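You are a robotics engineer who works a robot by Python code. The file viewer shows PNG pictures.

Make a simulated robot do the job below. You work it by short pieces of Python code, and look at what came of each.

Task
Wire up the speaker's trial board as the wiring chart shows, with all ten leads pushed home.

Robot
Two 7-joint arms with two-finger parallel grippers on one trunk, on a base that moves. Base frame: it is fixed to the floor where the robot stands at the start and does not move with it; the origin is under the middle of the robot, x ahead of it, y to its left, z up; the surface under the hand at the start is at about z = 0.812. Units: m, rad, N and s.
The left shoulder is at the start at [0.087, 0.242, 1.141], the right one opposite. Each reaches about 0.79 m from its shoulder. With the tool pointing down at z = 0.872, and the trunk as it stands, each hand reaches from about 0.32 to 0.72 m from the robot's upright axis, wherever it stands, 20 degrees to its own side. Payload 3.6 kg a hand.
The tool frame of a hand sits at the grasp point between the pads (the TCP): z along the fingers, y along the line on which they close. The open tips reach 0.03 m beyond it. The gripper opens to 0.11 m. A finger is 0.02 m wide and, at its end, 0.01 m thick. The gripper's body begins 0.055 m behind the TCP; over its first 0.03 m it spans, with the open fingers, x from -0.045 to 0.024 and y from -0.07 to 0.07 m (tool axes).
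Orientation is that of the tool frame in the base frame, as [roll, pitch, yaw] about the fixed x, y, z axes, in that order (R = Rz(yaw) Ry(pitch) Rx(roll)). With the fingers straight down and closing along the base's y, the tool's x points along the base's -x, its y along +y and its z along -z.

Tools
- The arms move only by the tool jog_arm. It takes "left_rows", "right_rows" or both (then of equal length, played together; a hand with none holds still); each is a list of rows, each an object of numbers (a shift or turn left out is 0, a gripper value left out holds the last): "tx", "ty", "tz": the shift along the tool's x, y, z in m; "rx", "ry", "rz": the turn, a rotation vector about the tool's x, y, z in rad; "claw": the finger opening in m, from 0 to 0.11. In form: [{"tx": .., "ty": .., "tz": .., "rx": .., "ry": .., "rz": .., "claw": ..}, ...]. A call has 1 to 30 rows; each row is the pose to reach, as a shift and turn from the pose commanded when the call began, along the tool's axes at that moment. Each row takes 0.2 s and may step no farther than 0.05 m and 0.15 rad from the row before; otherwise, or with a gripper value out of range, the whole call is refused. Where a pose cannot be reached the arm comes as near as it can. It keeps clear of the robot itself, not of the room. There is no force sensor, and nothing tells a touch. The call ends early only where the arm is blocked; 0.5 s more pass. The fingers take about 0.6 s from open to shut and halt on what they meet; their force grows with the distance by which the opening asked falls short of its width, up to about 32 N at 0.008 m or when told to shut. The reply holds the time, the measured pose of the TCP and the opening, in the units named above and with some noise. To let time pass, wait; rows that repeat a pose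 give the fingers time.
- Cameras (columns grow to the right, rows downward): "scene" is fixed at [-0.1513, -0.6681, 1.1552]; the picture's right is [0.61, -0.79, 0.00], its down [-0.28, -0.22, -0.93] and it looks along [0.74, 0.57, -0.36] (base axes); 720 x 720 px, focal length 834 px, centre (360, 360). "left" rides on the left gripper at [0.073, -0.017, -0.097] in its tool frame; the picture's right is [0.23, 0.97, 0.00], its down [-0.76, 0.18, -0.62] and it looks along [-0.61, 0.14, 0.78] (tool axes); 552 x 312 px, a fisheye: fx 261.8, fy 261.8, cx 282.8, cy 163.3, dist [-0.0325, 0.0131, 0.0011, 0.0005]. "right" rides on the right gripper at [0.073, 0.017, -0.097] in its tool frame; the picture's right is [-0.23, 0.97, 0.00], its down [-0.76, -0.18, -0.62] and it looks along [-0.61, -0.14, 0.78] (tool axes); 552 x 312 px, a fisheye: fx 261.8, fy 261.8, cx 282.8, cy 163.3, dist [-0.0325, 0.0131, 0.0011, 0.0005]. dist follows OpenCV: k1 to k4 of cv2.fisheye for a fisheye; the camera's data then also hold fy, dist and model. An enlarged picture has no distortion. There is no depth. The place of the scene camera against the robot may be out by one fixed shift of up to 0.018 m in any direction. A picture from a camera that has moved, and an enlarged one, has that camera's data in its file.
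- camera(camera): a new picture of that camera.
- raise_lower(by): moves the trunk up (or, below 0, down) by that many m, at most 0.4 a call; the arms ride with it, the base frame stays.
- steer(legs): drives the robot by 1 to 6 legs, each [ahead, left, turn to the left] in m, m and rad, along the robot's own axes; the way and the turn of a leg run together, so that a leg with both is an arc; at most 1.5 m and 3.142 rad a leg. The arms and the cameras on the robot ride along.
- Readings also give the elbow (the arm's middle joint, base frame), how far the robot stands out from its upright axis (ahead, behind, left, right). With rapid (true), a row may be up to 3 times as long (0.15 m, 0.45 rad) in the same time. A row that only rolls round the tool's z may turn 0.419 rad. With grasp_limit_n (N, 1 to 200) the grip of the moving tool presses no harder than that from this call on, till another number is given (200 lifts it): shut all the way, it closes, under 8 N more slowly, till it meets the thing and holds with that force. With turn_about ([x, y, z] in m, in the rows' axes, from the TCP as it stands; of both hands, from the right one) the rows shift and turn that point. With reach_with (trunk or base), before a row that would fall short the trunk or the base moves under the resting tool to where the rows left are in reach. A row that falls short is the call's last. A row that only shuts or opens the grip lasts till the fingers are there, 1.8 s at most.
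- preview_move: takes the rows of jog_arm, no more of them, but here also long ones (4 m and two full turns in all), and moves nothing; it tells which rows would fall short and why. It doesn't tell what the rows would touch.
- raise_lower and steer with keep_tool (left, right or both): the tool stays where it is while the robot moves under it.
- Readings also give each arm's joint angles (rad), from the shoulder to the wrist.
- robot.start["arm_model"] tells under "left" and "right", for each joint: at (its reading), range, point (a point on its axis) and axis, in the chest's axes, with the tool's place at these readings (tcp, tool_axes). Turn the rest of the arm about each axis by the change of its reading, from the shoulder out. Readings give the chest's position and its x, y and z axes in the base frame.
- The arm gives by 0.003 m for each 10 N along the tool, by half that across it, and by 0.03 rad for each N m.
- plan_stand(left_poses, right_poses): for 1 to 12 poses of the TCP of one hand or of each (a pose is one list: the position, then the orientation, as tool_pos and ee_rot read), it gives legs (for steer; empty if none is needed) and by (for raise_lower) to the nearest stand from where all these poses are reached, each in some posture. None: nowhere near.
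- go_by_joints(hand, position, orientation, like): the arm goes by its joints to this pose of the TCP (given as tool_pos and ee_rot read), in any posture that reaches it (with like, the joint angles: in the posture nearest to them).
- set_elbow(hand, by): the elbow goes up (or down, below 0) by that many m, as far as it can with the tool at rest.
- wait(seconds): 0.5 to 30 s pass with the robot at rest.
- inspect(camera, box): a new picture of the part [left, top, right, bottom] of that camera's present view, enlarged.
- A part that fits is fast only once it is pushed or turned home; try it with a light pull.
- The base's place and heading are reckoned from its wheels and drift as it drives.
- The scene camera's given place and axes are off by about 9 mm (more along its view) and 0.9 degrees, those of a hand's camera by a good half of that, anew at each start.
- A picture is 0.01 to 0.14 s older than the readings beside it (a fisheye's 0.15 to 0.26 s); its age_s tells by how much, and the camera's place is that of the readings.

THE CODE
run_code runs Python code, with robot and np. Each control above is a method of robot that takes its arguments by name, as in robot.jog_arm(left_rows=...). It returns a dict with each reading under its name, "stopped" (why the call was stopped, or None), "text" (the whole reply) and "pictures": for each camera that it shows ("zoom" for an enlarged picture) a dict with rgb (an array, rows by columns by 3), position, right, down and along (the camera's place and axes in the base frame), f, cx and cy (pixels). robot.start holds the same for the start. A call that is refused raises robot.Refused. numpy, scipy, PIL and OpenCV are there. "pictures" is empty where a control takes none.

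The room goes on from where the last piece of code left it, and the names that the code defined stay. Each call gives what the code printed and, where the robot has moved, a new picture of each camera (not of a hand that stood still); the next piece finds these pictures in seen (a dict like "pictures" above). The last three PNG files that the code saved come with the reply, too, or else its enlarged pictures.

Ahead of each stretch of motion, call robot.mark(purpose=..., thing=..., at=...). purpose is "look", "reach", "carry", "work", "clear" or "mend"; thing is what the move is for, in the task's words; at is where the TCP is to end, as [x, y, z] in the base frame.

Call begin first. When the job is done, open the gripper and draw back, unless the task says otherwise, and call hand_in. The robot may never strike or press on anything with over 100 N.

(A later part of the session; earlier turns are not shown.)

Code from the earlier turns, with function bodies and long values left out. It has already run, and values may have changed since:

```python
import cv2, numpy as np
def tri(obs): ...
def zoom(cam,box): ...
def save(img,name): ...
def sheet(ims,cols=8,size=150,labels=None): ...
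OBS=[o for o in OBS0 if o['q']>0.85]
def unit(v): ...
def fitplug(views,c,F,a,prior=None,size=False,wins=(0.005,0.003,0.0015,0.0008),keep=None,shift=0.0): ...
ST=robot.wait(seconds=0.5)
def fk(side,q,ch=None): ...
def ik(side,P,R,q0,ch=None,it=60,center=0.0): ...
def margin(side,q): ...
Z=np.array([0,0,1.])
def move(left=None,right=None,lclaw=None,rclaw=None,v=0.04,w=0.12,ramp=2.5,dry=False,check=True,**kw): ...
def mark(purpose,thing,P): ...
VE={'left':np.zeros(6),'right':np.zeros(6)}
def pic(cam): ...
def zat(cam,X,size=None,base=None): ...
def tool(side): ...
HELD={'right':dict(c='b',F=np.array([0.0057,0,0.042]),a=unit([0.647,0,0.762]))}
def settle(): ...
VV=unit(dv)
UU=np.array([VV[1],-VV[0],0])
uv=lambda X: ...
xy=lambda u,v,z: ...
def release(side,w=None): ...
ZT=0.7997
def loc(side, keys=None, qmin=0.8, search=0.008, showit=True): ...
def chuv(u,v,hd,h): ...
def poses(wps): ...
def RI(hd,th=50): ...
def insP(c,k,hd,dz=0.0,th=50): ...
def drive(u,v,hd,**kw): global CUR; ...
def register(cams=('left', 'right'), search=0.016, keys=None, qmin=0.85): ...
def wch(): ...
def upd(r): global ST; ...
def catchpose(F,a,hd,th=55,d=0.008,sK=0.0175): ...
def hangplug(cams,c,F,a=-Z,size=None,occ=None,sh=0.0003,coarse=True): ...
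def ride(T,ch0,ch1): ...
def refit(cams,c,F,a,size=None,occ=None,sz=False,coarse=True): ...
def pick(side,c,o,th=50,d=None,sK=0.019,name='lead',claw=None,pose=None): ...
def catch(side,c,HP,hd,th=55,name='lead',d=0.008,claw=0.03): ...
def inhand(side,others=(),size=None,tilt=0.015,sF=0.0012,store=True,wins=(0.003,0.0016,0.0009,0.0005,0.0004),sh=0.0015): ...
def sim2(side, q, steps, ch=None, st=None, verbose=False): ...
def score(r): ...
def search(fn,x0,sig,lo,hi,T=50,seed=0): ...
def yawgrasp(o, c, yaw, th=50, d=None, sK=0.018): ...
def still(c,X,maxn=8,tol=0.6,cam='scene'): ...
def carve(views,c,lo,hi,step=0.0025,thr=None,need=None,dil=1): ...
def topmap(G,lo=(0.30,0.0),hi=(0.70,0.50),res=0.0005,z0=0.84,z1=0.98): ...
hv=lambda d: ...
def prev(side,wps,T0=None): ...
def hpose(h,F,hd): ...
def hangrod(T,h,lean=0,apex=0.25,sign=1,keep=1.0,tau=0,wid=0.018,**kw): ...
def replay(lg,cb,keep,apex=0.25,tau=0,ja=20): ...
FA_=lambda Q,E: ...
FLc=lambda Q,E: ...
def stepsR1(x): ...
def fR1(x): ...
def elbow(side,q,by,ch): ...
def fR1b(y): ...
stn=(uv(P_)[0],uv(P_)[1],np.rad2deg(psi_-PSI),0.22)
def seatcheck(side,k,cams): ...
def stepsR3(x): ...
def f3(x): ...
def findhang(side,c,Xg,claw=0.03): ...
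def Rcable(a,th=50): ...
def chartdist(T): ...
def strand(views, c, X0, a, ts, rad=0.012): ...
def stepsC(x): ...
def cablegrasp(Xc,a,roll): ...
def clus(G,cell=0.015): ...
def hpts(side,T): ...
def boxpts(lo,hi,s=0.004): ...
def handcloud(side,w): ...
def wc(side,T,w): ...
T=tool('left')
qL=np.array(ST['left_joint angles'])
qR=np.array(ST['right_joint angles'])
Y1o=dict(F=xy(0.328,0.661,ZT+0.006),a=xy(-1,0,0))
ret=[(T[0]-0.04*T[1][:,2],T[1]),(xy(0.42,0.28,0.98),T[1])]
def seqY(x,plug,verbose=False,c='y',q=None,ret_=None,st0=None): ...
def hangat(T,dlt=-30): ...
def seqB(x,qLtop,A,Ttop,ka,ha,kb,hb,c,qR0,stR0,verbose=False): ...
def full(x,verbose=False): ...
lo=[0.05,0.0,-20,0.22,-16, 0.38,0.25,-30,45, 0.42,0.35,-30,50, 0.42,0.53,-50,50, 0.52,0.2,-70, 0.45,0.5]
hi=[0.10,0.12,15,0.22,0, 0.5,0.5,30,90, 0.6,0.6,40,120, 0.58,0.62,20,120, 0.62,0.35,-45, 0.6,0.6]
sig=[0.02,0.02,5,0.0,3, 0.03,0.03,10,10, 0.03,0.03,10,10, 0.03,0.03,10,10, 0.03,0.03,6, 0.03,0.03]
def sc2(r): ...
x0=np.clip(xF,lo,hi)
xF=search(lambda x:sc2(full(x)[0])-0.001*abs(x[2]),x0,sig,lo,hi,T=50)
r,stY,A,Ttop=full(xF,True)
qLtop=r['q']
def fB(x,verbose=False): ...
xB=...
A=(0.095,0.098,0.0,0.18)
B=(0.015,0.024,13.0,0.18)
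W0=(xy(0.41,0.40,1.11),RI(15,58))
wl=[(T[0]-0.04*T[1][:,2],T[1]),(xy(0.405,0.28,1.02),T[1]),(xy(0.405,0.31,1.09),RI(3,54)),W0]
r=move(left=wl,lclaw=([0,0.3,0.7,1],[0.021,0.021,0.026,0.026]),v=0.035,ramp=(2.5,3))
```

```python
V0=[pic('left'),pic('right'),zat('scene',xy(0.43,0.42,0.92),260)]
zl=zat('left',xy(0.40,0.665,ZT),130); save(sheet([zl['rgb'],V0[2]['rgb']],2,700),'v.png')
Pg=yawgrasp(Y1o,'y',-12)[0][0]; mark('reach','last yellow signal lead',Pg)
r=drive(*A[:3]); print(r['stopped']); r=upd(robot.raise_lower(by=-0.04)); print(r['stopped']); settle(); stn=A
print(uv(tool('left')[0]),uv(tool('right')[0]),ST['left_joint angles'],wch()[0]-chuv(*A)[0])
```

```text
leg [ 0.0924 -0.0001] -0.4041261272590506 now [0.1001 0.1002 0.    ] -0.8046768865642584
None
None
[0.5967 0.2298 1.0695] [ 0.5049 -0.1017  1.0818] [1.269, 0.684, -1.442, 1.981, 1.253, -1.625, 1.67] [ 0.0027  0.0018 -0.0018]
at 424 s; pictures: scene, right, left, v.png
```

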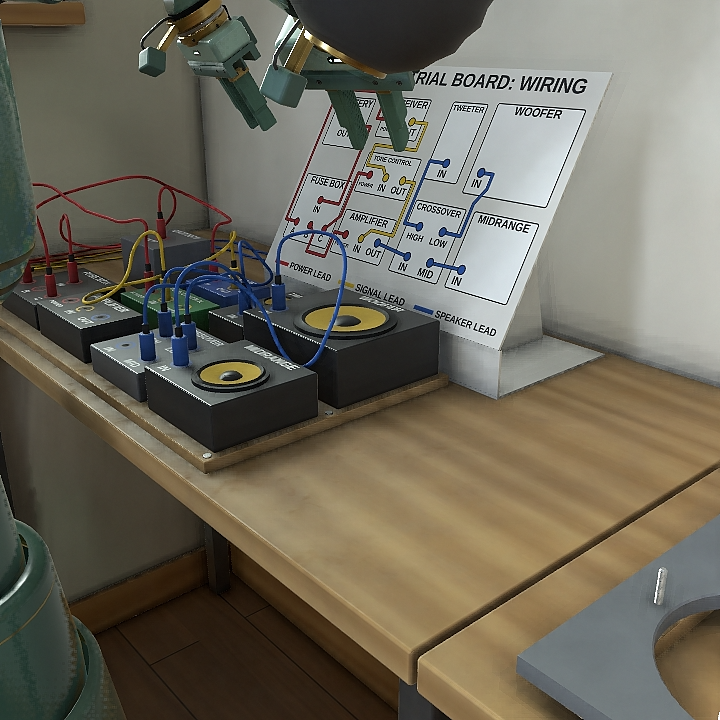

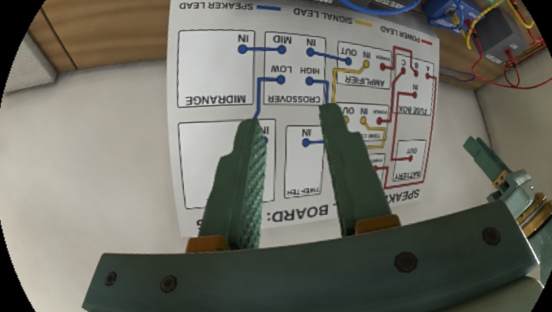

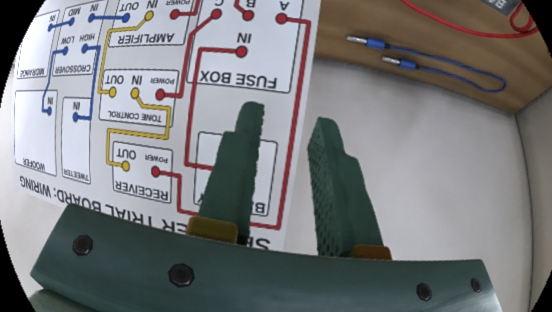

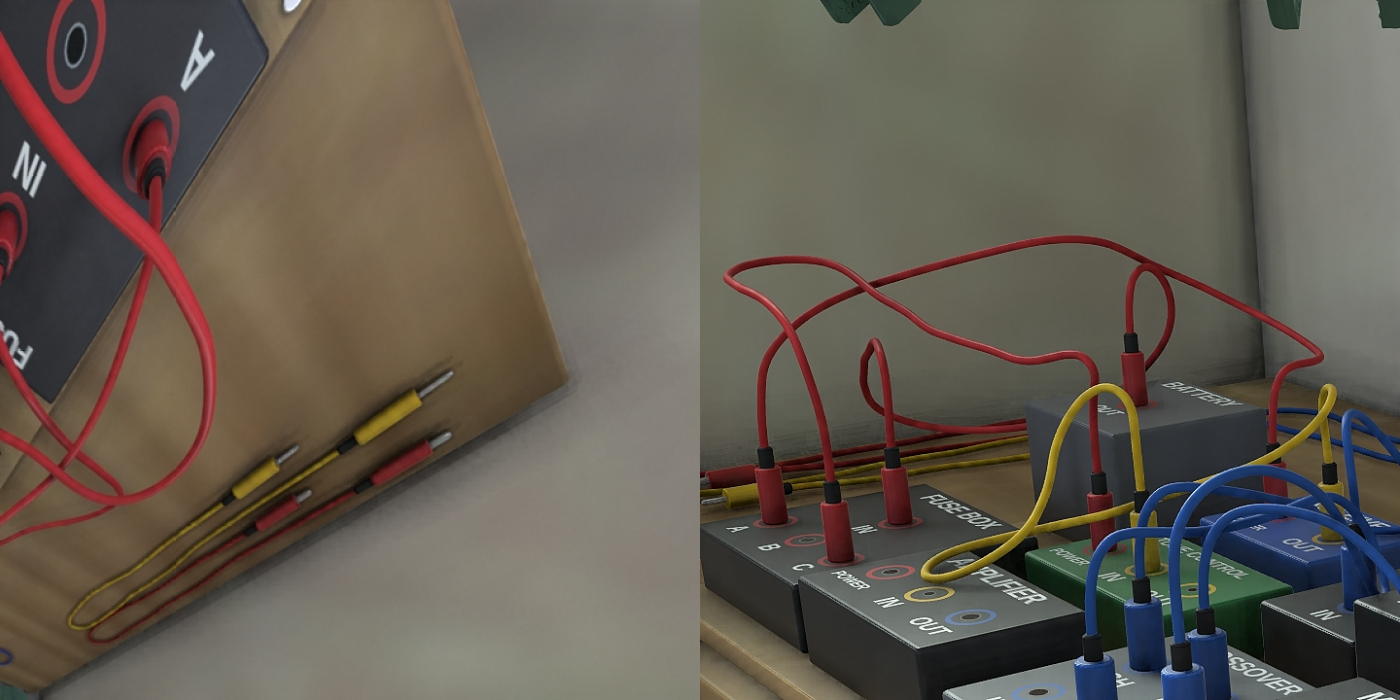

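```python
OBS.extend(register(['right']) or [])
G=carve([V0[0],V0[2]],'r',(0.32,0.36,0.84),(0.62,0.62,1.02),step=0.002,dil=0,need=2)
G2=carve([V0[0],V0[2],V0[1]],'r',(0.32,0.36,0.84),(0.62,0.62,1.02),step=0.002,dil=1,need=3)
save(sheet([topmap(G,lo=(0.30,0.30),hi=(0.66,0.72),res=0.0006,z1=1.0),topmap(G2,lo=(0.30,0.30),hi=(0.66,0.72),res=0.0006,z1=1.0)],2,700),'v.png')
o=fitplug([zl],'y',Y1o['F'],Y1o['a'],prior=lambda F,a:[(F[2]-ZT-0.006)/1e-4,a[2]/0.015],wins=(0.008,0.004,0.002,0.001)); print(uv(o['F']),uv(o['a']),o['info'])
```

```text
too few rings
[0.3264 0.6617 0.8057] [-1.     -0.0079  0.0011] ['89/0.39']
at 424 s; pictures: v.png
```

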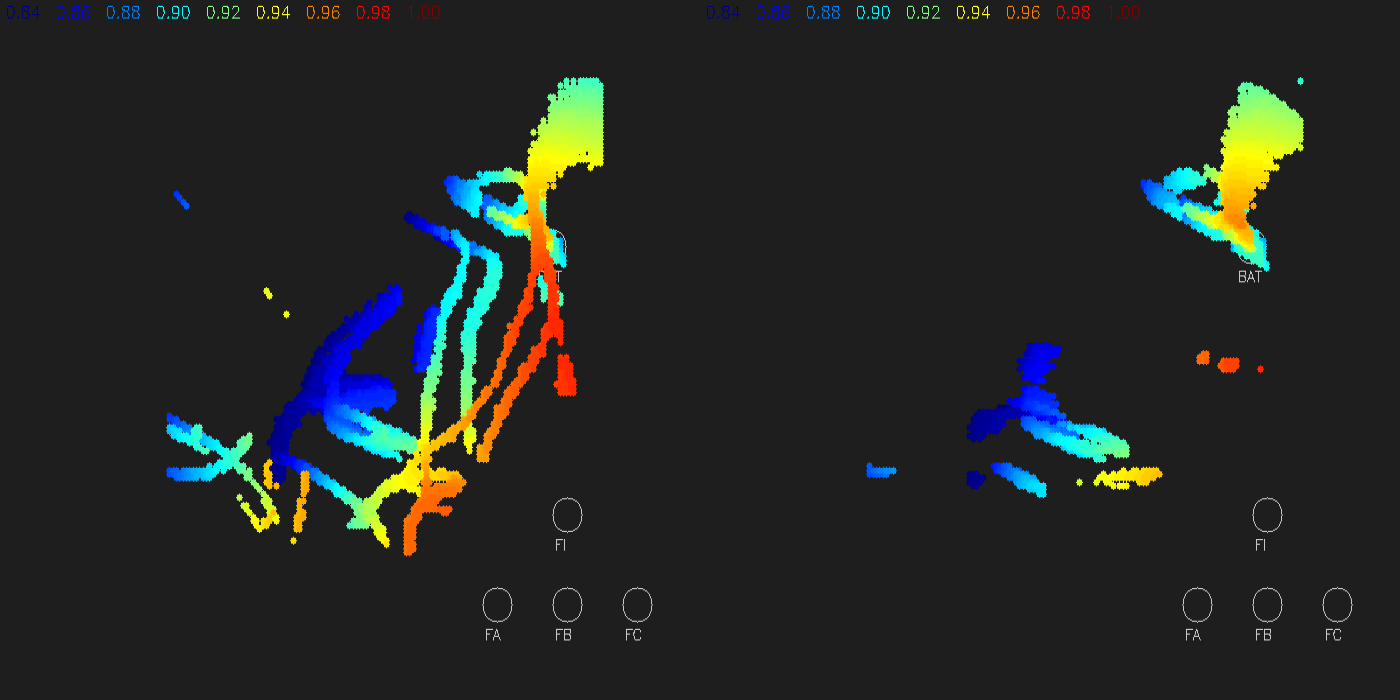

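```python
Y1o=dict(F=o['F'],a=unit(o['a']*[1,1,0])); qL=np.array(ST['left_joint angles']); qR=np.array(ST['right_joint angles'])
REDS=np.array([(0.395,0.379),(0.43,0.47),(0.45,0.52),(0.51,0.49),(0.56,0.45),(0.55,0.41),(0.38,0.47),(0.5,0.39),(0.58,0.39),(0.58,0.3)])
def liftplan(x,plug,c,verbose=False,q=None):
    (Pg,Rg),_=yawgrasp(plug,c,x[0]); W1=(xy(x[1],x[2],1.04),RI(x[3],x[4]))
    L=[(Pg+[0,0,0.06],Rg),(xy(x[5],x[6],1.03),RI(x[7],x[8])),(xy(x[9],x[10],1.24),RI(x[11],x[12])),(xy(x[13],x[14],1.425),RI(x[15])),(xy(x[16],x[17],1.445),RI(x[18]))]
    st=[('go',[W1,(Pg+[0,0,0.13],Rg),(Pg+[0,0,0.035],Rg)]),('go',[(Pg,Rg)]),('go',L)]
    r=sim2('left',qL if q is None else q,st,st=stn,verbose=verbose); d=9
    for T_ in poses(L[1:]):
        if T_[0][2]<1.40: d=min(d,np.linalg.norm(REDS-uv(hangat(T_))[:2],axis=1).min())
    r['d']=d; return r,st
x0=[-12, 0.54,0.42,0,100, 0.50,0.58,-15,105, 0.56,0.57,-15,70, 0.59,0.55,-20, 0.598,0.24,-46]
lo=[-14, 0.45,0.35,-30,60, 0.42,0.56,-45,60, 0.45,0.5,-45,50, 0.45,0.45,-50, 0.58,0.2,-60]; hi=[-6, 0.62,0.55,30,120, 0.58,0.62,20,120, 0.64,0.62,20,100, 0.66,0.62,15, 0.61,0.26,-42]
sig=[2, .03,.03,8,10, .03,.02,8,10, .03,.02,8,10, .03,.02,8, .01,.02,5]
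def fL(x):
    r,_=liftplan(x,Y1o,'y'); return sc2(r)+3*min(r['d']-0.08,0)
xL=search(fL,x0,sig,lo,hi,T=70); r,stY=liftplan(xL,Y1o,'y',True); print(r['d'])
```

```text
runs 421 score 0.277 [-8.455, 0.548, 0.481, -30.0, 120.0, 0.533, 0.576, -20.654, 120.0, 0.625, 0.62, -45.0, 78.722, 0.619, 0.589, -23.004, 0.58, 0.23, -42.0]
  go     err 0.0001 mg 0.47 cl 0.017 q2 1.16 [ 0.94  0.93 -1.73  0.79  2.22 -1.99  0.43] tcp [0.361 0.659 0.863] elb [0.31 0.57 1.18]
  go     err 0.0001 mg 0.43 cl 0.031 q2 0.93 [ 0.86  0.75 -1.7   0.47  2.19 -1.92  0.25] tcp [0.361 0.659 0.829] elb [0.32 0.53 1.15]
  go     err 0.0001 mg 0.43 cl 0.024 q2 1.15 [ 2.01  0.71 -1.18  1.7   2.28 -1.8   0.95] tcp [0.58  0.23  1.445] elb [0.38 0.52 1.43]
0.10948032504180512
at 424 s; pictures: none, as the robot has not moved
```

```python
def cldet(side,q,ch=None):
    p,R,pts,_=fk(side,q,ch or wch()); t=np.linspace(0,1,8)[:,None]
    S=np.vstack([pts[3]+(pts[5]-pts[3])*t,[pts[5]+R[:,2]*0.05]]+[[p+R@[x,y,z]] for x in(-0.04,0.02) for y in(-0.065,0.065) for z in(-0.055,-0.11)]+[[p+R@[0.085,0,-0.115]]])
    rad=np.r_[0.065,0.055,0.05,0.045,0.045,0.045,0.055,0.06,0.04,np.zeros(8),0.025]; U=np.c_[S@UU,S@VV,S[:,2]]
    sill=np.sqrt(np.maximum(U[:,0]-0.60,0)**2+np.maximum(0.685-U[:,1],0)**2+np.maximum(np.abs(U[:,2]-1.185)-0.022,0)**2)
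    D=np.stack([0.75-U[:,1],0.82-U[:,0],sill])-rad; i,j=np.unravel_index(D.argmin(),D.shape); return round(D.min(),3),['left wall','back wall','sill'][i],int(j),np.round(U[j],2)
def trace(side,q,wpsl,step=2,ch=None):
    ch=ch or wch(); q=np.array(q,float)
    for wps in wpsl:
        for i,(P,R) in enumerate(poses([fk(side,q,ch)[:2]]+list(wps))):
            q,e=ik(side,P,R,q,ch,it=25,center=0.0)
            if i%step==0: print(np.round(uv(P),3),*cldet(side,q,ch),'mg %.2f'%margin(side,q))
        print('--')
trace('left',qL,[s[1] for s in stY])
```

```text
[0.597 0.228 1.07 ] 0.109 sill 0 [0.39 0.51 1.23] mg 0.53
[0.591 0.257 1.067] 0.096 sill 0 [0.38 0.53 1.25] mg 0.56
[0.583 0.296 1.062] 0.085 sill 0 [0.37 0.54 1.26] mg 0.62
[0.576 0.335 1.057] 0.08 sill 0 [0.37 0.55 1.27] mg 0.71
[0.568 0.374 1.053] 0.079 sill 0 [0.37 0.56 1.27] mg 0.82
[0.559 0.414 1.048] 0.08 sill 0 [0.36 0.56 1.28] mg 0.71
[0.54  0.46  1.038] 0.075 sill 0 [0.36 0.56 1.28] mg 0.58
[0.51  0.508 1.024] 0.064 sill 0 [0.35 0.57 1.27] mg 0.50
[0.474 0.551 1.008] 0.049 sill 0 [0.33 0.59 1.27] mg 0.47
[0.434 0.589 0.99 ] 0.035 sill 0 [0.3  0.6  1.27] mg 0.47
[0.394 0.627 0.973] 0.023 sill 0 [0.29 0.61 1.26] mg 0.49
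[0.364 0.656 0.936] 0.017 sill 0 [0.28 0.61 1.24] mg 0.55
[0.361 0.659 0.878] 0.031 left wall 15 [0.4  0.72 0.93] mg 0.63
--
[0.361 0.659 0.863] 0.031 left wall 15 [0.4  0.72 0.91] mg 0.65
[0.361 0.659 0.837] 0.031 left wall 15 [0.4  0.72 0.89] mg 0.54
--
[0.361 0.659 0.829] 0.031 left wall 15 [0.4  0.72 0.88] mg 0.43
[0.362 0.658 0.873] 0.031 left wall 15 [0.4  0.72 0.92] mg 0.64
[0.395 0.643 0.917] 0.028 sill 0 [0.3  0.59 1.22] mg 0.61
[0.438 0.622 0.952] 0.033 sill 0 [0.31 0.59 1.24] mg 0.59
[0.48  0.603 0.989] 0.042 sill 0 [0.32 0.59 1.26] mg 0.58
[0.518 0.592 1.031] 0.051 sill 16 [0.58 0.64 1.14] mg 0.57
[0.551 0.589 1.079] 0.043 sill 16 [0.6  0.64 1.19] mg 0.58
[0.574 0.596 1.125] 0.027 sill 15 [0.6  0.66 1.18] mg 0.59
[0.594 0.605 1.17 ] 0.03 sill 15 [0.62 0.67 1.22] mg 0.58
[0.61  0.611 1.221] 0.05 left wall 17 [0.54 0.68 1.33] mg 0.56
[0.62  0.611 1.279] 0.043 left wall 17 [0.53 0.68 1.36] mg 0.52
[0.621 0.604 1.334] 0.043 left wall 7 [0.55 0.65 1.5 ] mg 0.51
[0.618 0.582 1.386] 0.06 left wall 7 [0.52 0.63 1.54] mg 0.52
[0.613 0.536 1.421] 0.072 left wall 0 [0.29 0.61 1.38] mg 0.52
[0.607 0.478 1.431] 0.077 left wall 0 [0.3  0.61 1.38] mg 0.52
[0.6   0.42  1.434] 0.087 left wall 0 [0.31 0.6  1.39] mg 0.52
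[0.594 0.361 1.438] 0.103 left wall 0 [0.33 0.58 1.4 ] mg 0.53
[0.588 0.303 1.441] 0.126 left wall 0 [0.35 0.56 1.41] mg 0.55
[0.582 0.244 1.444] 0.155 left wall 0 [0.37 0.53 1.42] mg 0.58
--
at 424 s; pictures: none, as the robot has not moved
```

```python
def liftplan(x,plug,c,verbose=False,q=None,yaw=None):
    (Pg,Rg),_=yawgrasp(plug,c,x[0] if yaw is None else yaw); W1=(xy(x[1],x[2],1.04),RI(x[3],x[4]))
    L=[(Pg+xy(0.012,-0.003,0.04),Rg),(Pg+xy(x[19],x[20],0.10),Rg),(xy(x[5],x[6],1.03),RI(x[7],x[8])),(xy(x[9],x[10],1.24),RI(x[11],x[12])),(xy(x[13],x[14],1.425),RI(x[15])),(xy(x[16],x[17],1.445),RI(x[18]))]
    st=[('go',[W1,(Pg+xy(x[21],x[22],0.12),Rg),(Pg+[0,0,0.035],Rg)]),('go',[(Pg,Rg)]),('go',L)]
    r=sim2('left',qL if q is None else q,st,st=stn,verbose=verbose); d=9
    for T_ in poses(L[2:]):
        if T_[0][2]<1.40: d=min(d,np.linalg.norm(REDS-uv(hangat(T_))[:2],axis=1).min())
    r['d']=d; return r,st
x0=[-13, 0.57,0.46,-25,115, 0.53,0.575,-20,118, 0.61,0.58,-35,78, 0.62,0.58,-23, 0.59,0.235,-44, 0.07,-0.03, 0.09,-0.05]
lo=[-14, 0.45,0.35,-30,60, 0.42,0.56,-45,60, 0.45,0.5,-45,50, 0.45,0.45,-50, 0.58,0.2,-60, 0.02,-0.05,0.02,-0.07]; hi=[-12, 0.62,0.55,30,120, 0.58,0.62,20,120, 0.64,0.62,20,100, 0.66,0.62,15, 0.61,0.26,-42, 0.11,0,0.12,0]
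sig=[1, .03,.03,8,10, .03,.02,8,10, .03,.02,8,10, .03,.02,8, .01,.02,5, .02,.015,.02,.015]
def fL(x):
    r,_=liftplan(x,Y1o,'y'); return sc2(r)+3*min(r['d']-0.075,0)+6*min(r['cl']-0.04,0)
xL=search(fL,x0,sig,lo,hi,T=60); r,stY=liftplan(xL,Y1o,'y',True); print(r['d']); trace('left',qL,[s[1] for s in stY],step=3)
```

```text
runs 308 score 0.317 [-14.0, 0.539, 0.464, -27.007, 117.395, 0.523, 0.571, -27.838, 120.0, 0.612, 0.603, -17.311, 98.254, 0.617, 0.515, -11.586, 0.58, 0.209, -43.281, 0.049, -0.005, 0.06, -0.07]
  go     err 0.0000 mg 0.45 cl 0.036 q2 0.99 [ 0.93  0.96 -1.7   0.89  2.12 -1.99  0.43] tcp [0.36  0.657 0.863] elb [0.3  0.58 1.19]
  go     err 0.0000 mg 0.61 cl 0.036 q2 0.96 [ 0.85  0.82 -1.68  0.64  2.09 -1.9   0.29] tcp [0.36  0.657 0.828] elb [0.31 0.55 1.16]
  go     err 0.0000 mg 0.40 cl 0.036 q2 1.11 [ 1.98  0.65 -1.15  1.69  2.26 -1.82  0.97] tcp [0.58  0.209 1.445] elb [0.39 0.51 1.43]
0.09622037416278914
[0.597 0.228 1.07 ] 0.109 sill 0 [0.39 0.51 1.23] mg 0.53
[0.585 0.277 1.064] 0.089 sill 0 [0.38 0.54 1.25] mg 0.58
[0.57  0.336 1.056] 0.079 sill 0 [0.37 0.55 1.27] mg 0.70
[0.556 0.395 1.049] 0.078 sill 0 [0.36 0.56 1.27] mg 0.75
[0.531 0.459 1.032] 0.075 sill 0 [0.36 0.56 1.28] mg 0.54
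[0.481 0.524 0.996] 0.058 sill 0 [0.34 0.57 1.26] mg 0.45
[0.428 0.58  0.951] 0.042 sill 0 [0.32 0.58 1.24] mg 0.47
[0.382 0.632 0.894] 0.037 sill 0 [0.31 0.58 1.21] mg 0.65
--
[0.36  0.657 0.863] 0.036 left wall 15 [0.4  0.71 0.91] mg 0.74
[0.36  0.657 0.828] 0.036 left wall 15 [0.4  0.71 0.88] mg 0.61
--
[0.36  0.657 0.828] 0.036 left wall 15 [0.4  0.71 0.88] mg 0.61
[0.389 0.653 0.895] 0.04 left wall 15 [0.43 0.71 0.95] mg 0.67
[0.443 0.628 0.958] 0.037 sill 0 [0.32 0.59 1.24] mg 0.60
[0.5   0.592 1.014] 0.048 sill 0 [0.33 0.59 1.27] mg 0.57
[0.546 0.581 1.086] 0.051 sill 15 [0.58 0.64 1.15] mg 0.50
[0.58  0.591 1.167] 0.037 sill 15 [0.6  0.65 1.23] mg 0.42
[0.605 0.588 1.25 ] 0.096 left wall 15 [0.61 0.65 1.31] mg 0.40
[0.614 0.566 1.317] 0.089 left wall 0 [0.32 0.6  1.37] mg 0.47
[0.615 0.529 1.376] 0.079 left wall 0 [0.3  0.61 1.38] mg 0.57
[0.609 0.454 1.42 ] 0.083 left wall 0 [0.3  0.6  1.39] mg 0.62
[0.599 0.369 1.435] 0.104 left wall 0 [0.33 0.58 1.4 ] mg 0.61
[0.589 0.282 1.44 ] 0.138 left wall 0 [0.36 0.55 1.41] mg 0.60
[0.58  0.209 1.445] 0.178 left wall 0 [0.39 0.51 1.43] mg 0.60
--
at 424 s; pictures: none, as the robot has not moved
```

```python
mark('reach','last yellow signal lead',stY[0][1][-1][0])
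r=move(left=stY[0][1],lclaw=0.028,v=0.035,ramp=(2.5,5)); settle()
print(cldet('left',np.array(ST['left_joint angles'])))
```

```text
left P [0.4872 0.5686 0.8638] z [-0.6909  0.3298 -0.6434] grip 0.0285 q [0.937, 0.962, -1.709, 0.913, 2.129, -1.986, 0.447] elb [0.4017, 0.5189, 1.1915]
   err mm [ 0.4555 -1.3695  0.375 ] rot mrad [ 2.2205 -1.8966 -1.1065]
(np.float64(0.039), 'left wall', 15, array([0.4 , 0.71, 0.92]))
at 430 s; pictures: scene, left
```

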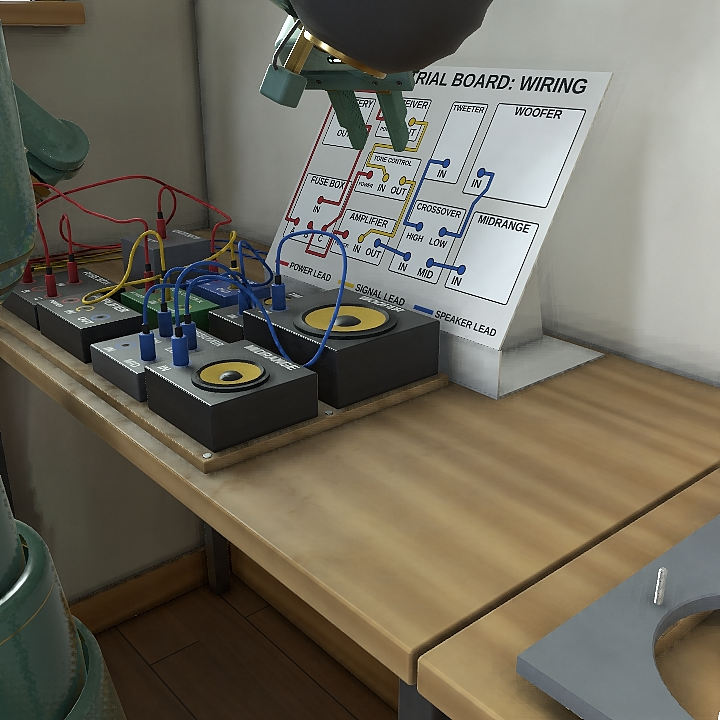

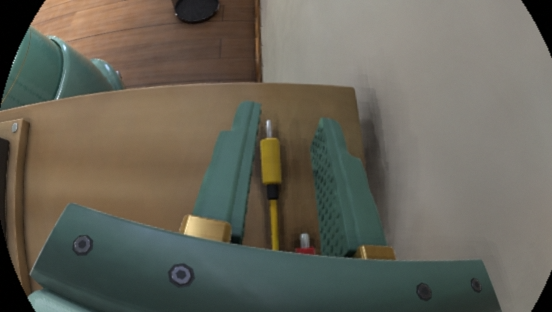

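```python
o=refit(['left'],'y',Y1o['F'],Y1o['a'],size=120,sz=True); print((o['F']-Y1o['F'])*1000)
```

```text
y [0.3241 0.6583 0.8057] [-1.     0.015 -0.   ] ['45/0.02/-0.00'] {'r': np.float64(0.005960792450905621), 'L': np.float64(0.02831521051089764), 'pr': np.float64(0.0015241319834059324), 'pl': np.float64(0.013999627233993447)}
[-3.022  -2.7909 -0.0043]
at 430 s; pictures: fit.png
```

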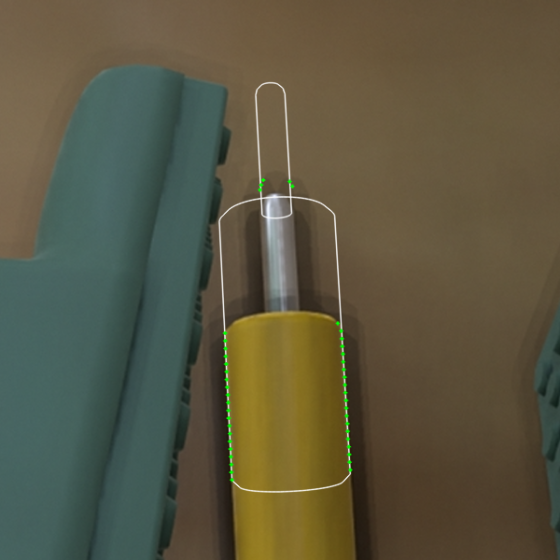

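```python
o=refit(['left'],'y',o['F']-0.0125*o['a'],o['a'],size=120,sz=True); print(uv(o['F']-Y1o['F'])*1000)
```

```text
y [0.3359 0.6581 0.8057] [-1.     0.013 -0.001] ['122/0.02/0.00'] {'r': np.float64(0.0059612686465507795), 'L': np.float64(0.02791116967772716), 'pr': np.float64(0.0017230377022843272), 'pl': np.float64(0.013644362685242255)}
[ 9.4003 -3.5494 -0.0043]
at 430 s; pictures: fit.png
```

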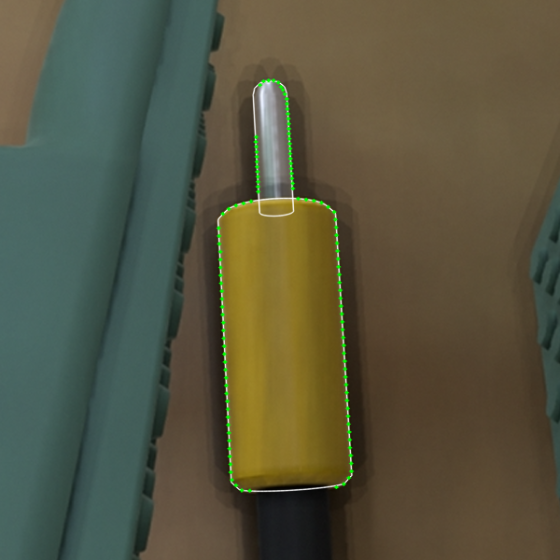

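```python
dA=o['F']-Y1o['F']; Y1o2=o
pose,og=yawgrasp(o,'y',-13); print(uv(pose[0])); print(sim2('left',ST['left_joint angles'],[('go',[pose])],st=stn,verbose=True)['err'], prev('left',[pose]))
oh=pick('left','y',og,name='last yellow signal lead',claw=0.026,pose=pose)
```

```text
[0.3696 0.6533 0.8285]
  go     err 0.0001 mg 0.55 cl 0.039 q2 0.96 [ 0.87  0.78 -1.69  0.59  2.09 -1.92  0.28] tcp [0.37  0.653 0.828] elb [0.32 0.54 1.15]
8.26791186893042e-05 every row is in reach
left grip 0.0105
in tool [ 0.0054 -0.0005  0.0417] [ 0.641  -0.0091  0.7675] was [0.0046 0.     0.0409] [0.6428 0.     0.766 ] ['58/0.08/-0.01'] []
at 432 s; pictures: scene, left, fit.png
```

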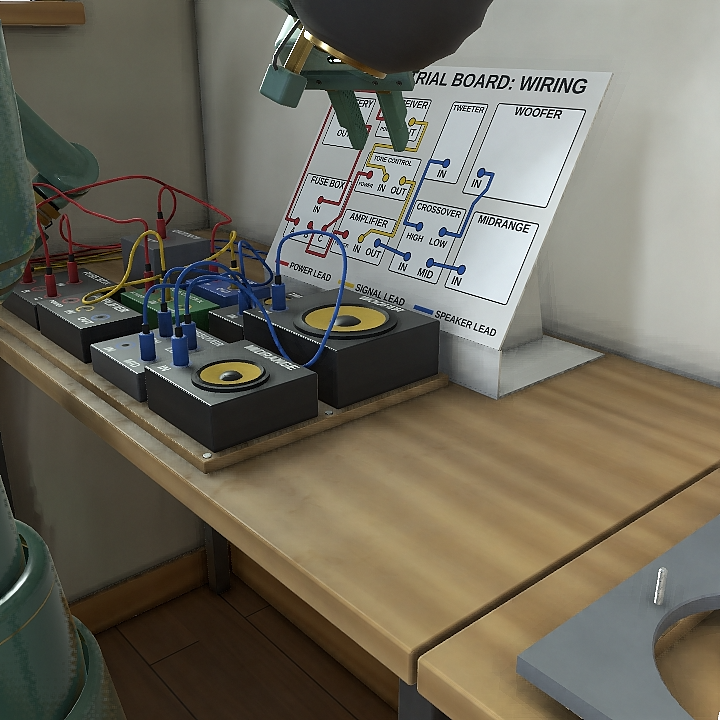

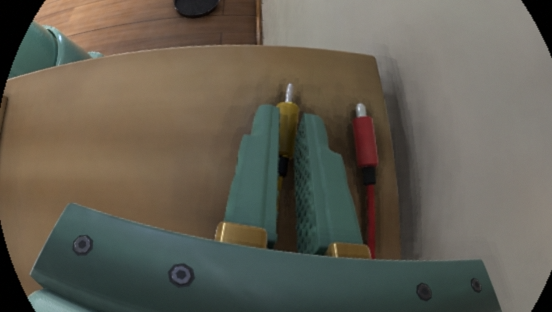

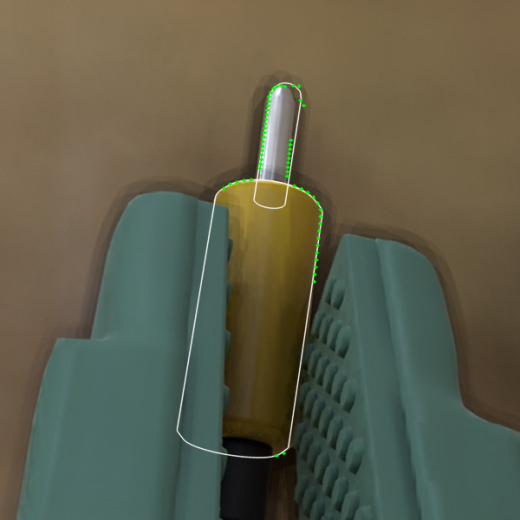

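```python
o4=refit(['left'],'r',xy(0.341,0.703,ZT+0.006),xy(-1,0,0),size=110); R4o=dict(F=o4['F']-dA,a=o4['a']); print(uv(R4o['F']))
T=tool('left'); L=list(stY[2][1]); L[0]=(T[0]+xy(0.012,-0.003,0.04),T[1]); L[1]=(T[0]+xy(0.049,-0.008,0.10),T[1])
r=sim2('left',ST['left_joint angles'],[('go',L)],st=stn,verbose=True)
if r['cl']>0.03 and r['err']<0.002:
    mark('carry','last yellow signal lead',L[-1][0]); r=move(left=L,v=0.035,ramp=(3,7))
```

```text
r [0.3423 0.7044 0.8057] [-1.     0.017 -0.003] ['114/0.02/-0.01'] 
[0.3329 0.708  0.8057]
  go     err 0.0001 mg 0.40 cl 0.035 q2 1.11 [ 1.98  0.65 -1.15  1.69  2.26 -1.82  0.97] tcp [0.58  0.209 1.445] elb [0.39 0.51 1.43]
left P [0.6091 0.0907 1.4451] z [ 0.3691 -0.5323 -0.7619] grip 0.0105 q [1.983, 0.66, -1.145, 1.691, 2.262, -1.817, 0.972] elb [0.4717, 0.4327, 1.4239]
   err mm [-1.4621  4.3435  0.1274] rot mrad [-7.697  -0.2107  1.4089]
at 441 s; pictures: scene, left, fit.png
```

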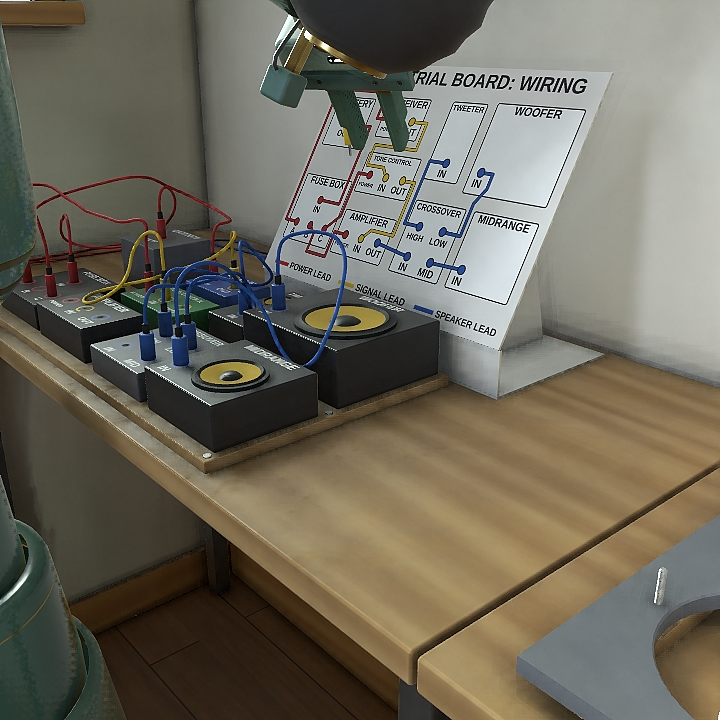

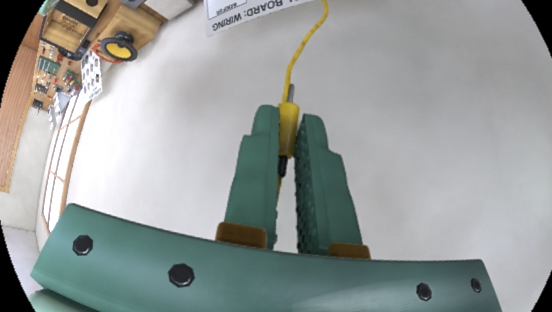

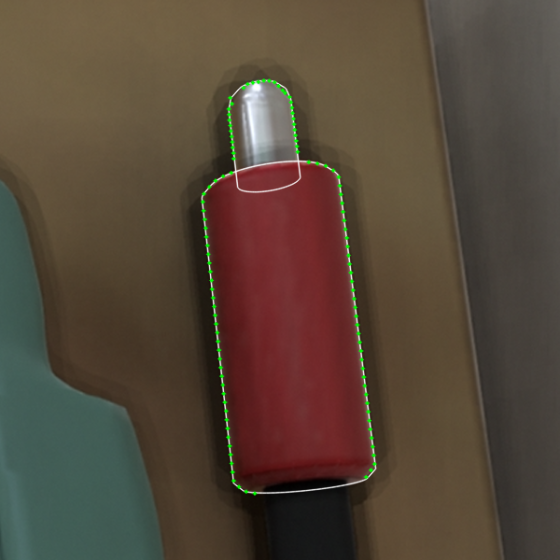

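```python
Tt=ride(tool('left'),wch(),chuv(*B)); mark('carry','last yellow signal lead',Tt[0])
r=drive(*B[:3]); print(r['stopped']); stn=B
T=tool('left'); print(uv(T[0]),uv(tool('right')[0]))
Xg=hangat(T,0); c=still('y',Xg,maxn=5)
```

```text
leg [-0.0928 -0.0668] 0.24001523981938355 now [0.0092 0.018  0.    ] 13.357054507507083
None
[0.452  0.248  1.4462] [ 0.4562 -0.0743  1.0796]
t 453.3 [[232.8, 141.4], [220.4, 142.9], [215.4, 144.0], [214.3, 144.1], [214.3, 144.1], [214.3, 144.1]]
at 453 s; pictures: scene, right, left
```

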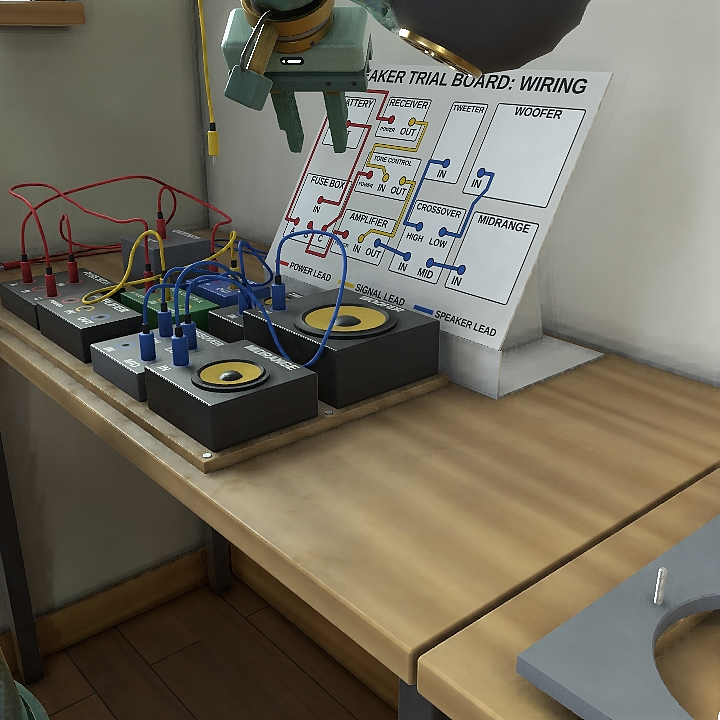

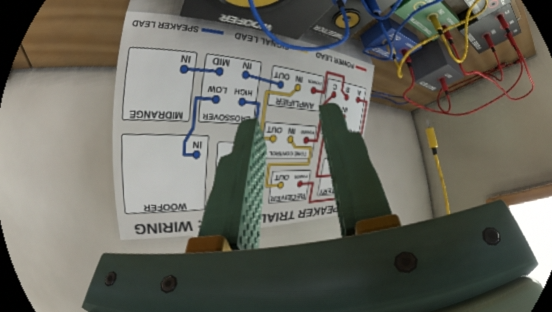

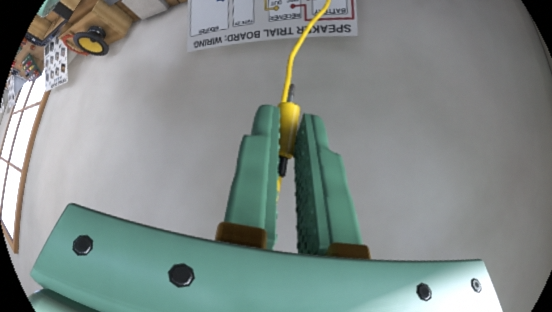

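```python
o=register(['right'],search=0.02,qmin=0.75); print([x['k'] for x in o])
ps,pr_=pic('scene'),pic('right'); X,res=tri([(ps,(214.3,144.1)),(pr_,(431.5,138))]); print(uv(X),res)
HP=hangplug(['scene','right'],'y',X-[0,0,0.014],size=92)
T=tool('left'); d_=uv(HP['F']-(T[0]+T[1]@HELD['left']['F'])); print('arch dir',np.rad2deg(np.arctan2(d_[1],d_[0])),d_)
```

```text
stand [-0.0004  0.0051  0.0156] rings 3 cost 0.6 {'right': array([-0. , -0.1,  0.3,  2.6, -0.1,  0. ])}
['AP', 'AI', 'AO']
[0.5165 0.2017 1.0316] [0.0003 0.0003]
[0.5186 0.2073 1.0174] [-0.004  0.011 -1.   ] ['131/0.06/-0.10', '133/0.07/-0.12'] [-0.1  0.  -0.3  0.   0.   0. ]
arch dir -33.09191196169987 [ 0.0478 -0.0312 -0.3935]
at 453 s; pictures: rings.png, fit.png
```

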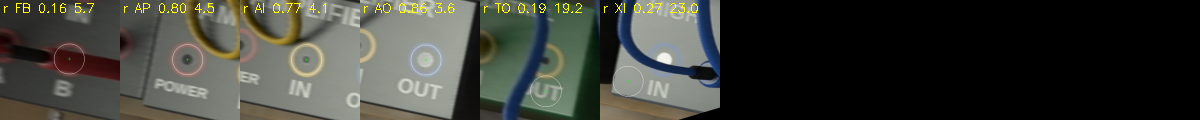

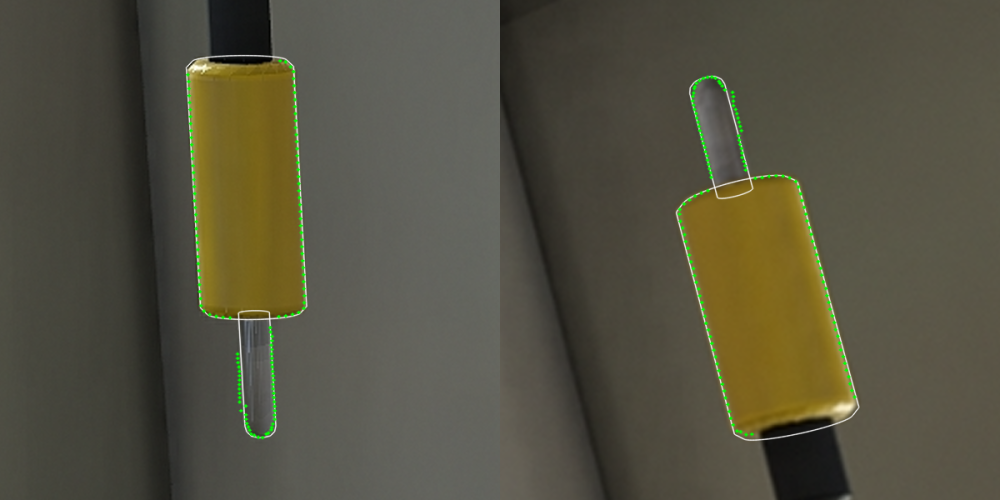

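```python
hdc=56; Pc,Rc,_,_=catchpose(HP['F'],-Z,hdc,55,0.007); wr=[(Pc-0.10*hv(hdc)+xy(0.01,-0.03,0.012),RI(hdc-4,54)),(Pc-0.05*hv(hdc),Rc)]
Ib=insP('y','TO',8,th=55)
r=sim2('right',ST['right_joint angles'],[('go',wr),('go',[(Pc,Rc)]),('go',[(Ib[0]+[0,0,0.1],Ib[1]),Ib])],st=stn,verbose=True)
if r['err']<0.002:
    VE['right']*=0; mark('reach','hanging plug of the last yellow lead',wr[-1][0]); r=move(right=wr,rclaw=0.03,v=0.035,ramp=(2.5,4)); settle()
    loc('right',showit=False); HP=hangplug(['scene','right'],'y',HP['F'],size=100,occ=[(tool('right'),0.03)])
```

```text
go     err 0.0000 mg 0.12 cl 9.000 q2 1.04 [ 0.92  0.3  -1.08  1.79  1.15 -1.6   0.93] tcp [0.48  0.151 1.053] elb [ 0.36 -0.21  1.13]
  go     err 0.0000 mg 0.57 cl 9.000 q2 0.30 [ 0.98  0.17 -1.08  1.56  1.13 -1.53  0.83] tcp [0.508 0.192 1.053] elb [ 0.37 -0.17  1.15]
  go     err 0.0000 mg 0.32 cl 9.000 q2 0.17 [ 0.68 -0.08 -1.31  1.25  0.48 -1.66  1.89] tcp [0.435 0.19  0.881] elb [ 0.28 -0.11  1.08]
right P [0.5024 0.049  1.0546] z [ 0.4125  0.3989 -0.819 ] grip 0.0297 q [0.927, 0.311, -1.082, 1.798, 1.152, -1.607, 0.934] elb [0.3133, -0.2749, 1.1365]
   err mm [ 1.2931 -0.5579  1.131 ] rot mrad [-1.6691 -2.0097  0.4646]
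no rings
[0.519  0.206  1.0181] [ 0.006  0.029 -1.   ] ['131/0.06/-0.09', '111/0.05/-0.16'] [ 0.7 -0.6  0.1  0.   0.   0. ]
at 456 s; pictures: scene, right, fit.png
```

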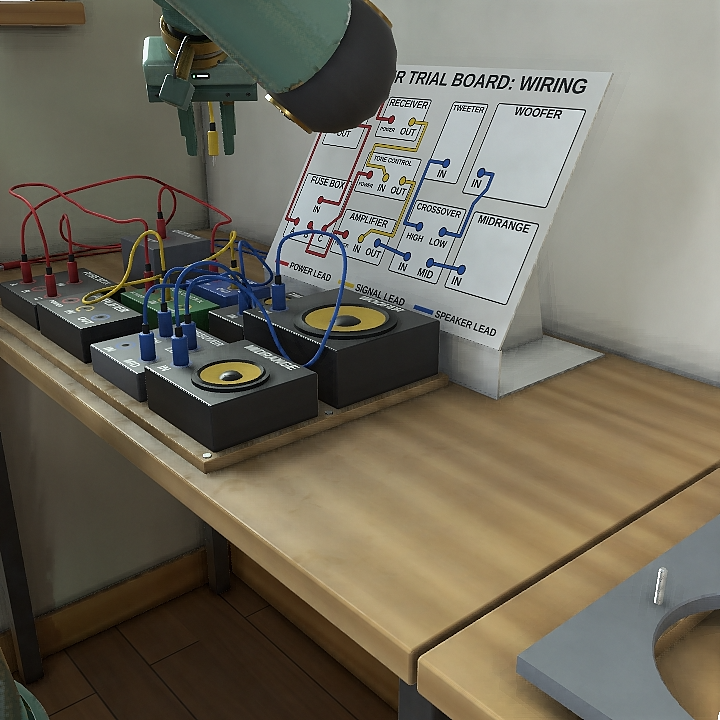

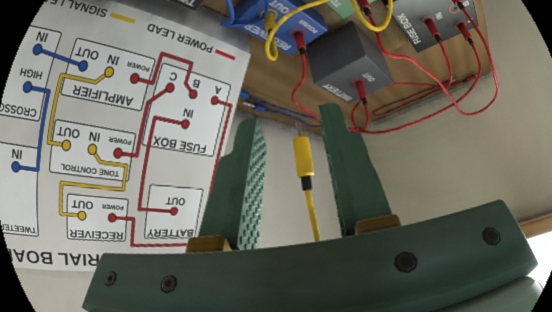

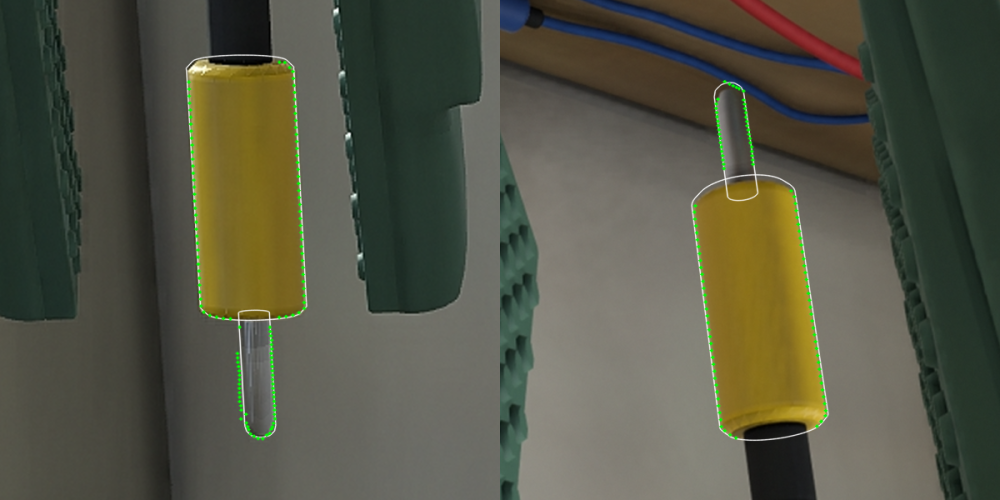

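```python
HP['a']=unit(HP['a']*[0.3,0.3,1])
ok=catch('right','y',HP,hdc,name='yellow lead, tone control end',d=0.007,claw=0.03); HELD['left']['name']='yellow lead, amplifier end'
settle(); o=inhand('right',['scene'],tilt=0.04,sF=0.003,sh=0.0005)
```

```text
right grip 0.0105
in tool [ 0.0043 -0.0004  0.0404] [ 0.5575 -0.0142  0.8301] was [0.0058 0.     0.04  ] [0.5736 0.     0.8192] ['50/0.04/-0.06', '72/0.07/-0.06'] [ 0.7 -0.6  0.5]
at 459 s; pictures: scene, right, fit.png
```

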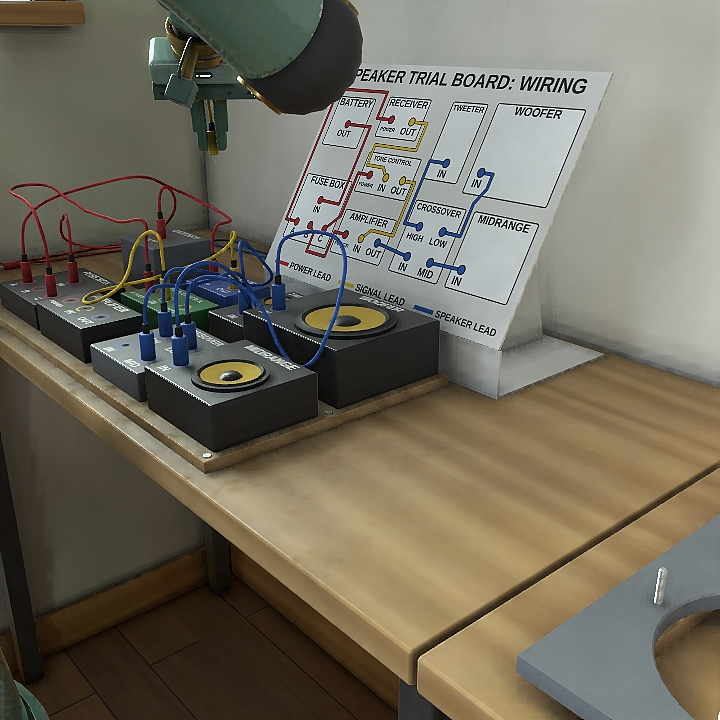

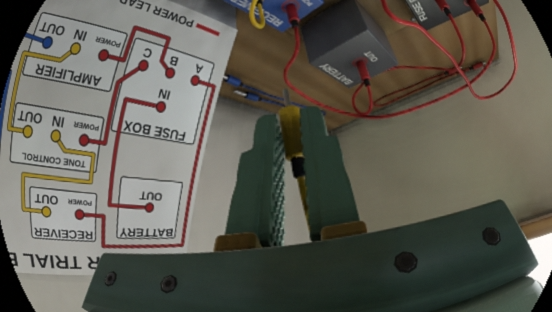

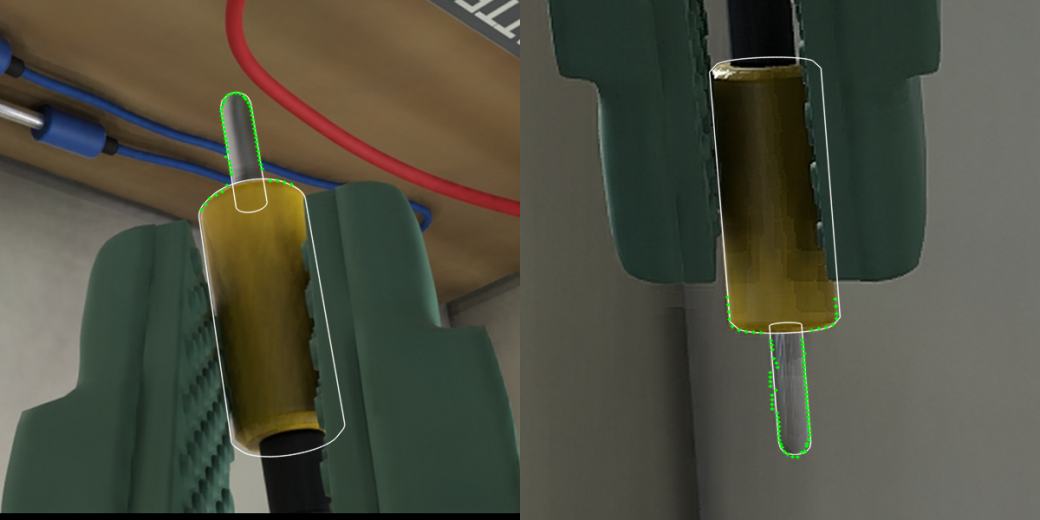

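```python
zs=zat('scene',xy(0.46,0.17,0.89),170); zr=zoom('right',[200,0,350,100]); 
Gb=carve([zs,pr_],'b',(0.36,0.08,0.85),(0.58,0.24,0.97),step=0.0015,dil=0); Gy=carve([zs,pr_],'y',(0.36,0.18,0.85),(0.58,0.32,0.97),step=0.0015,dil=0)
save(sheet([zs['rgb'],cv2.resize(pr_['rgb'][0:110,300:480],None,fx=5,fy=5,interpolation=cv2.INTER_CUBIC),topmap(np.vstack([Gb,Gy]),lo=(0.31,0.04),hi=(0.61,0.34),res=0.0005)],3,620),'v.png')
```

```text
at 459 s; pictures: v.png
```

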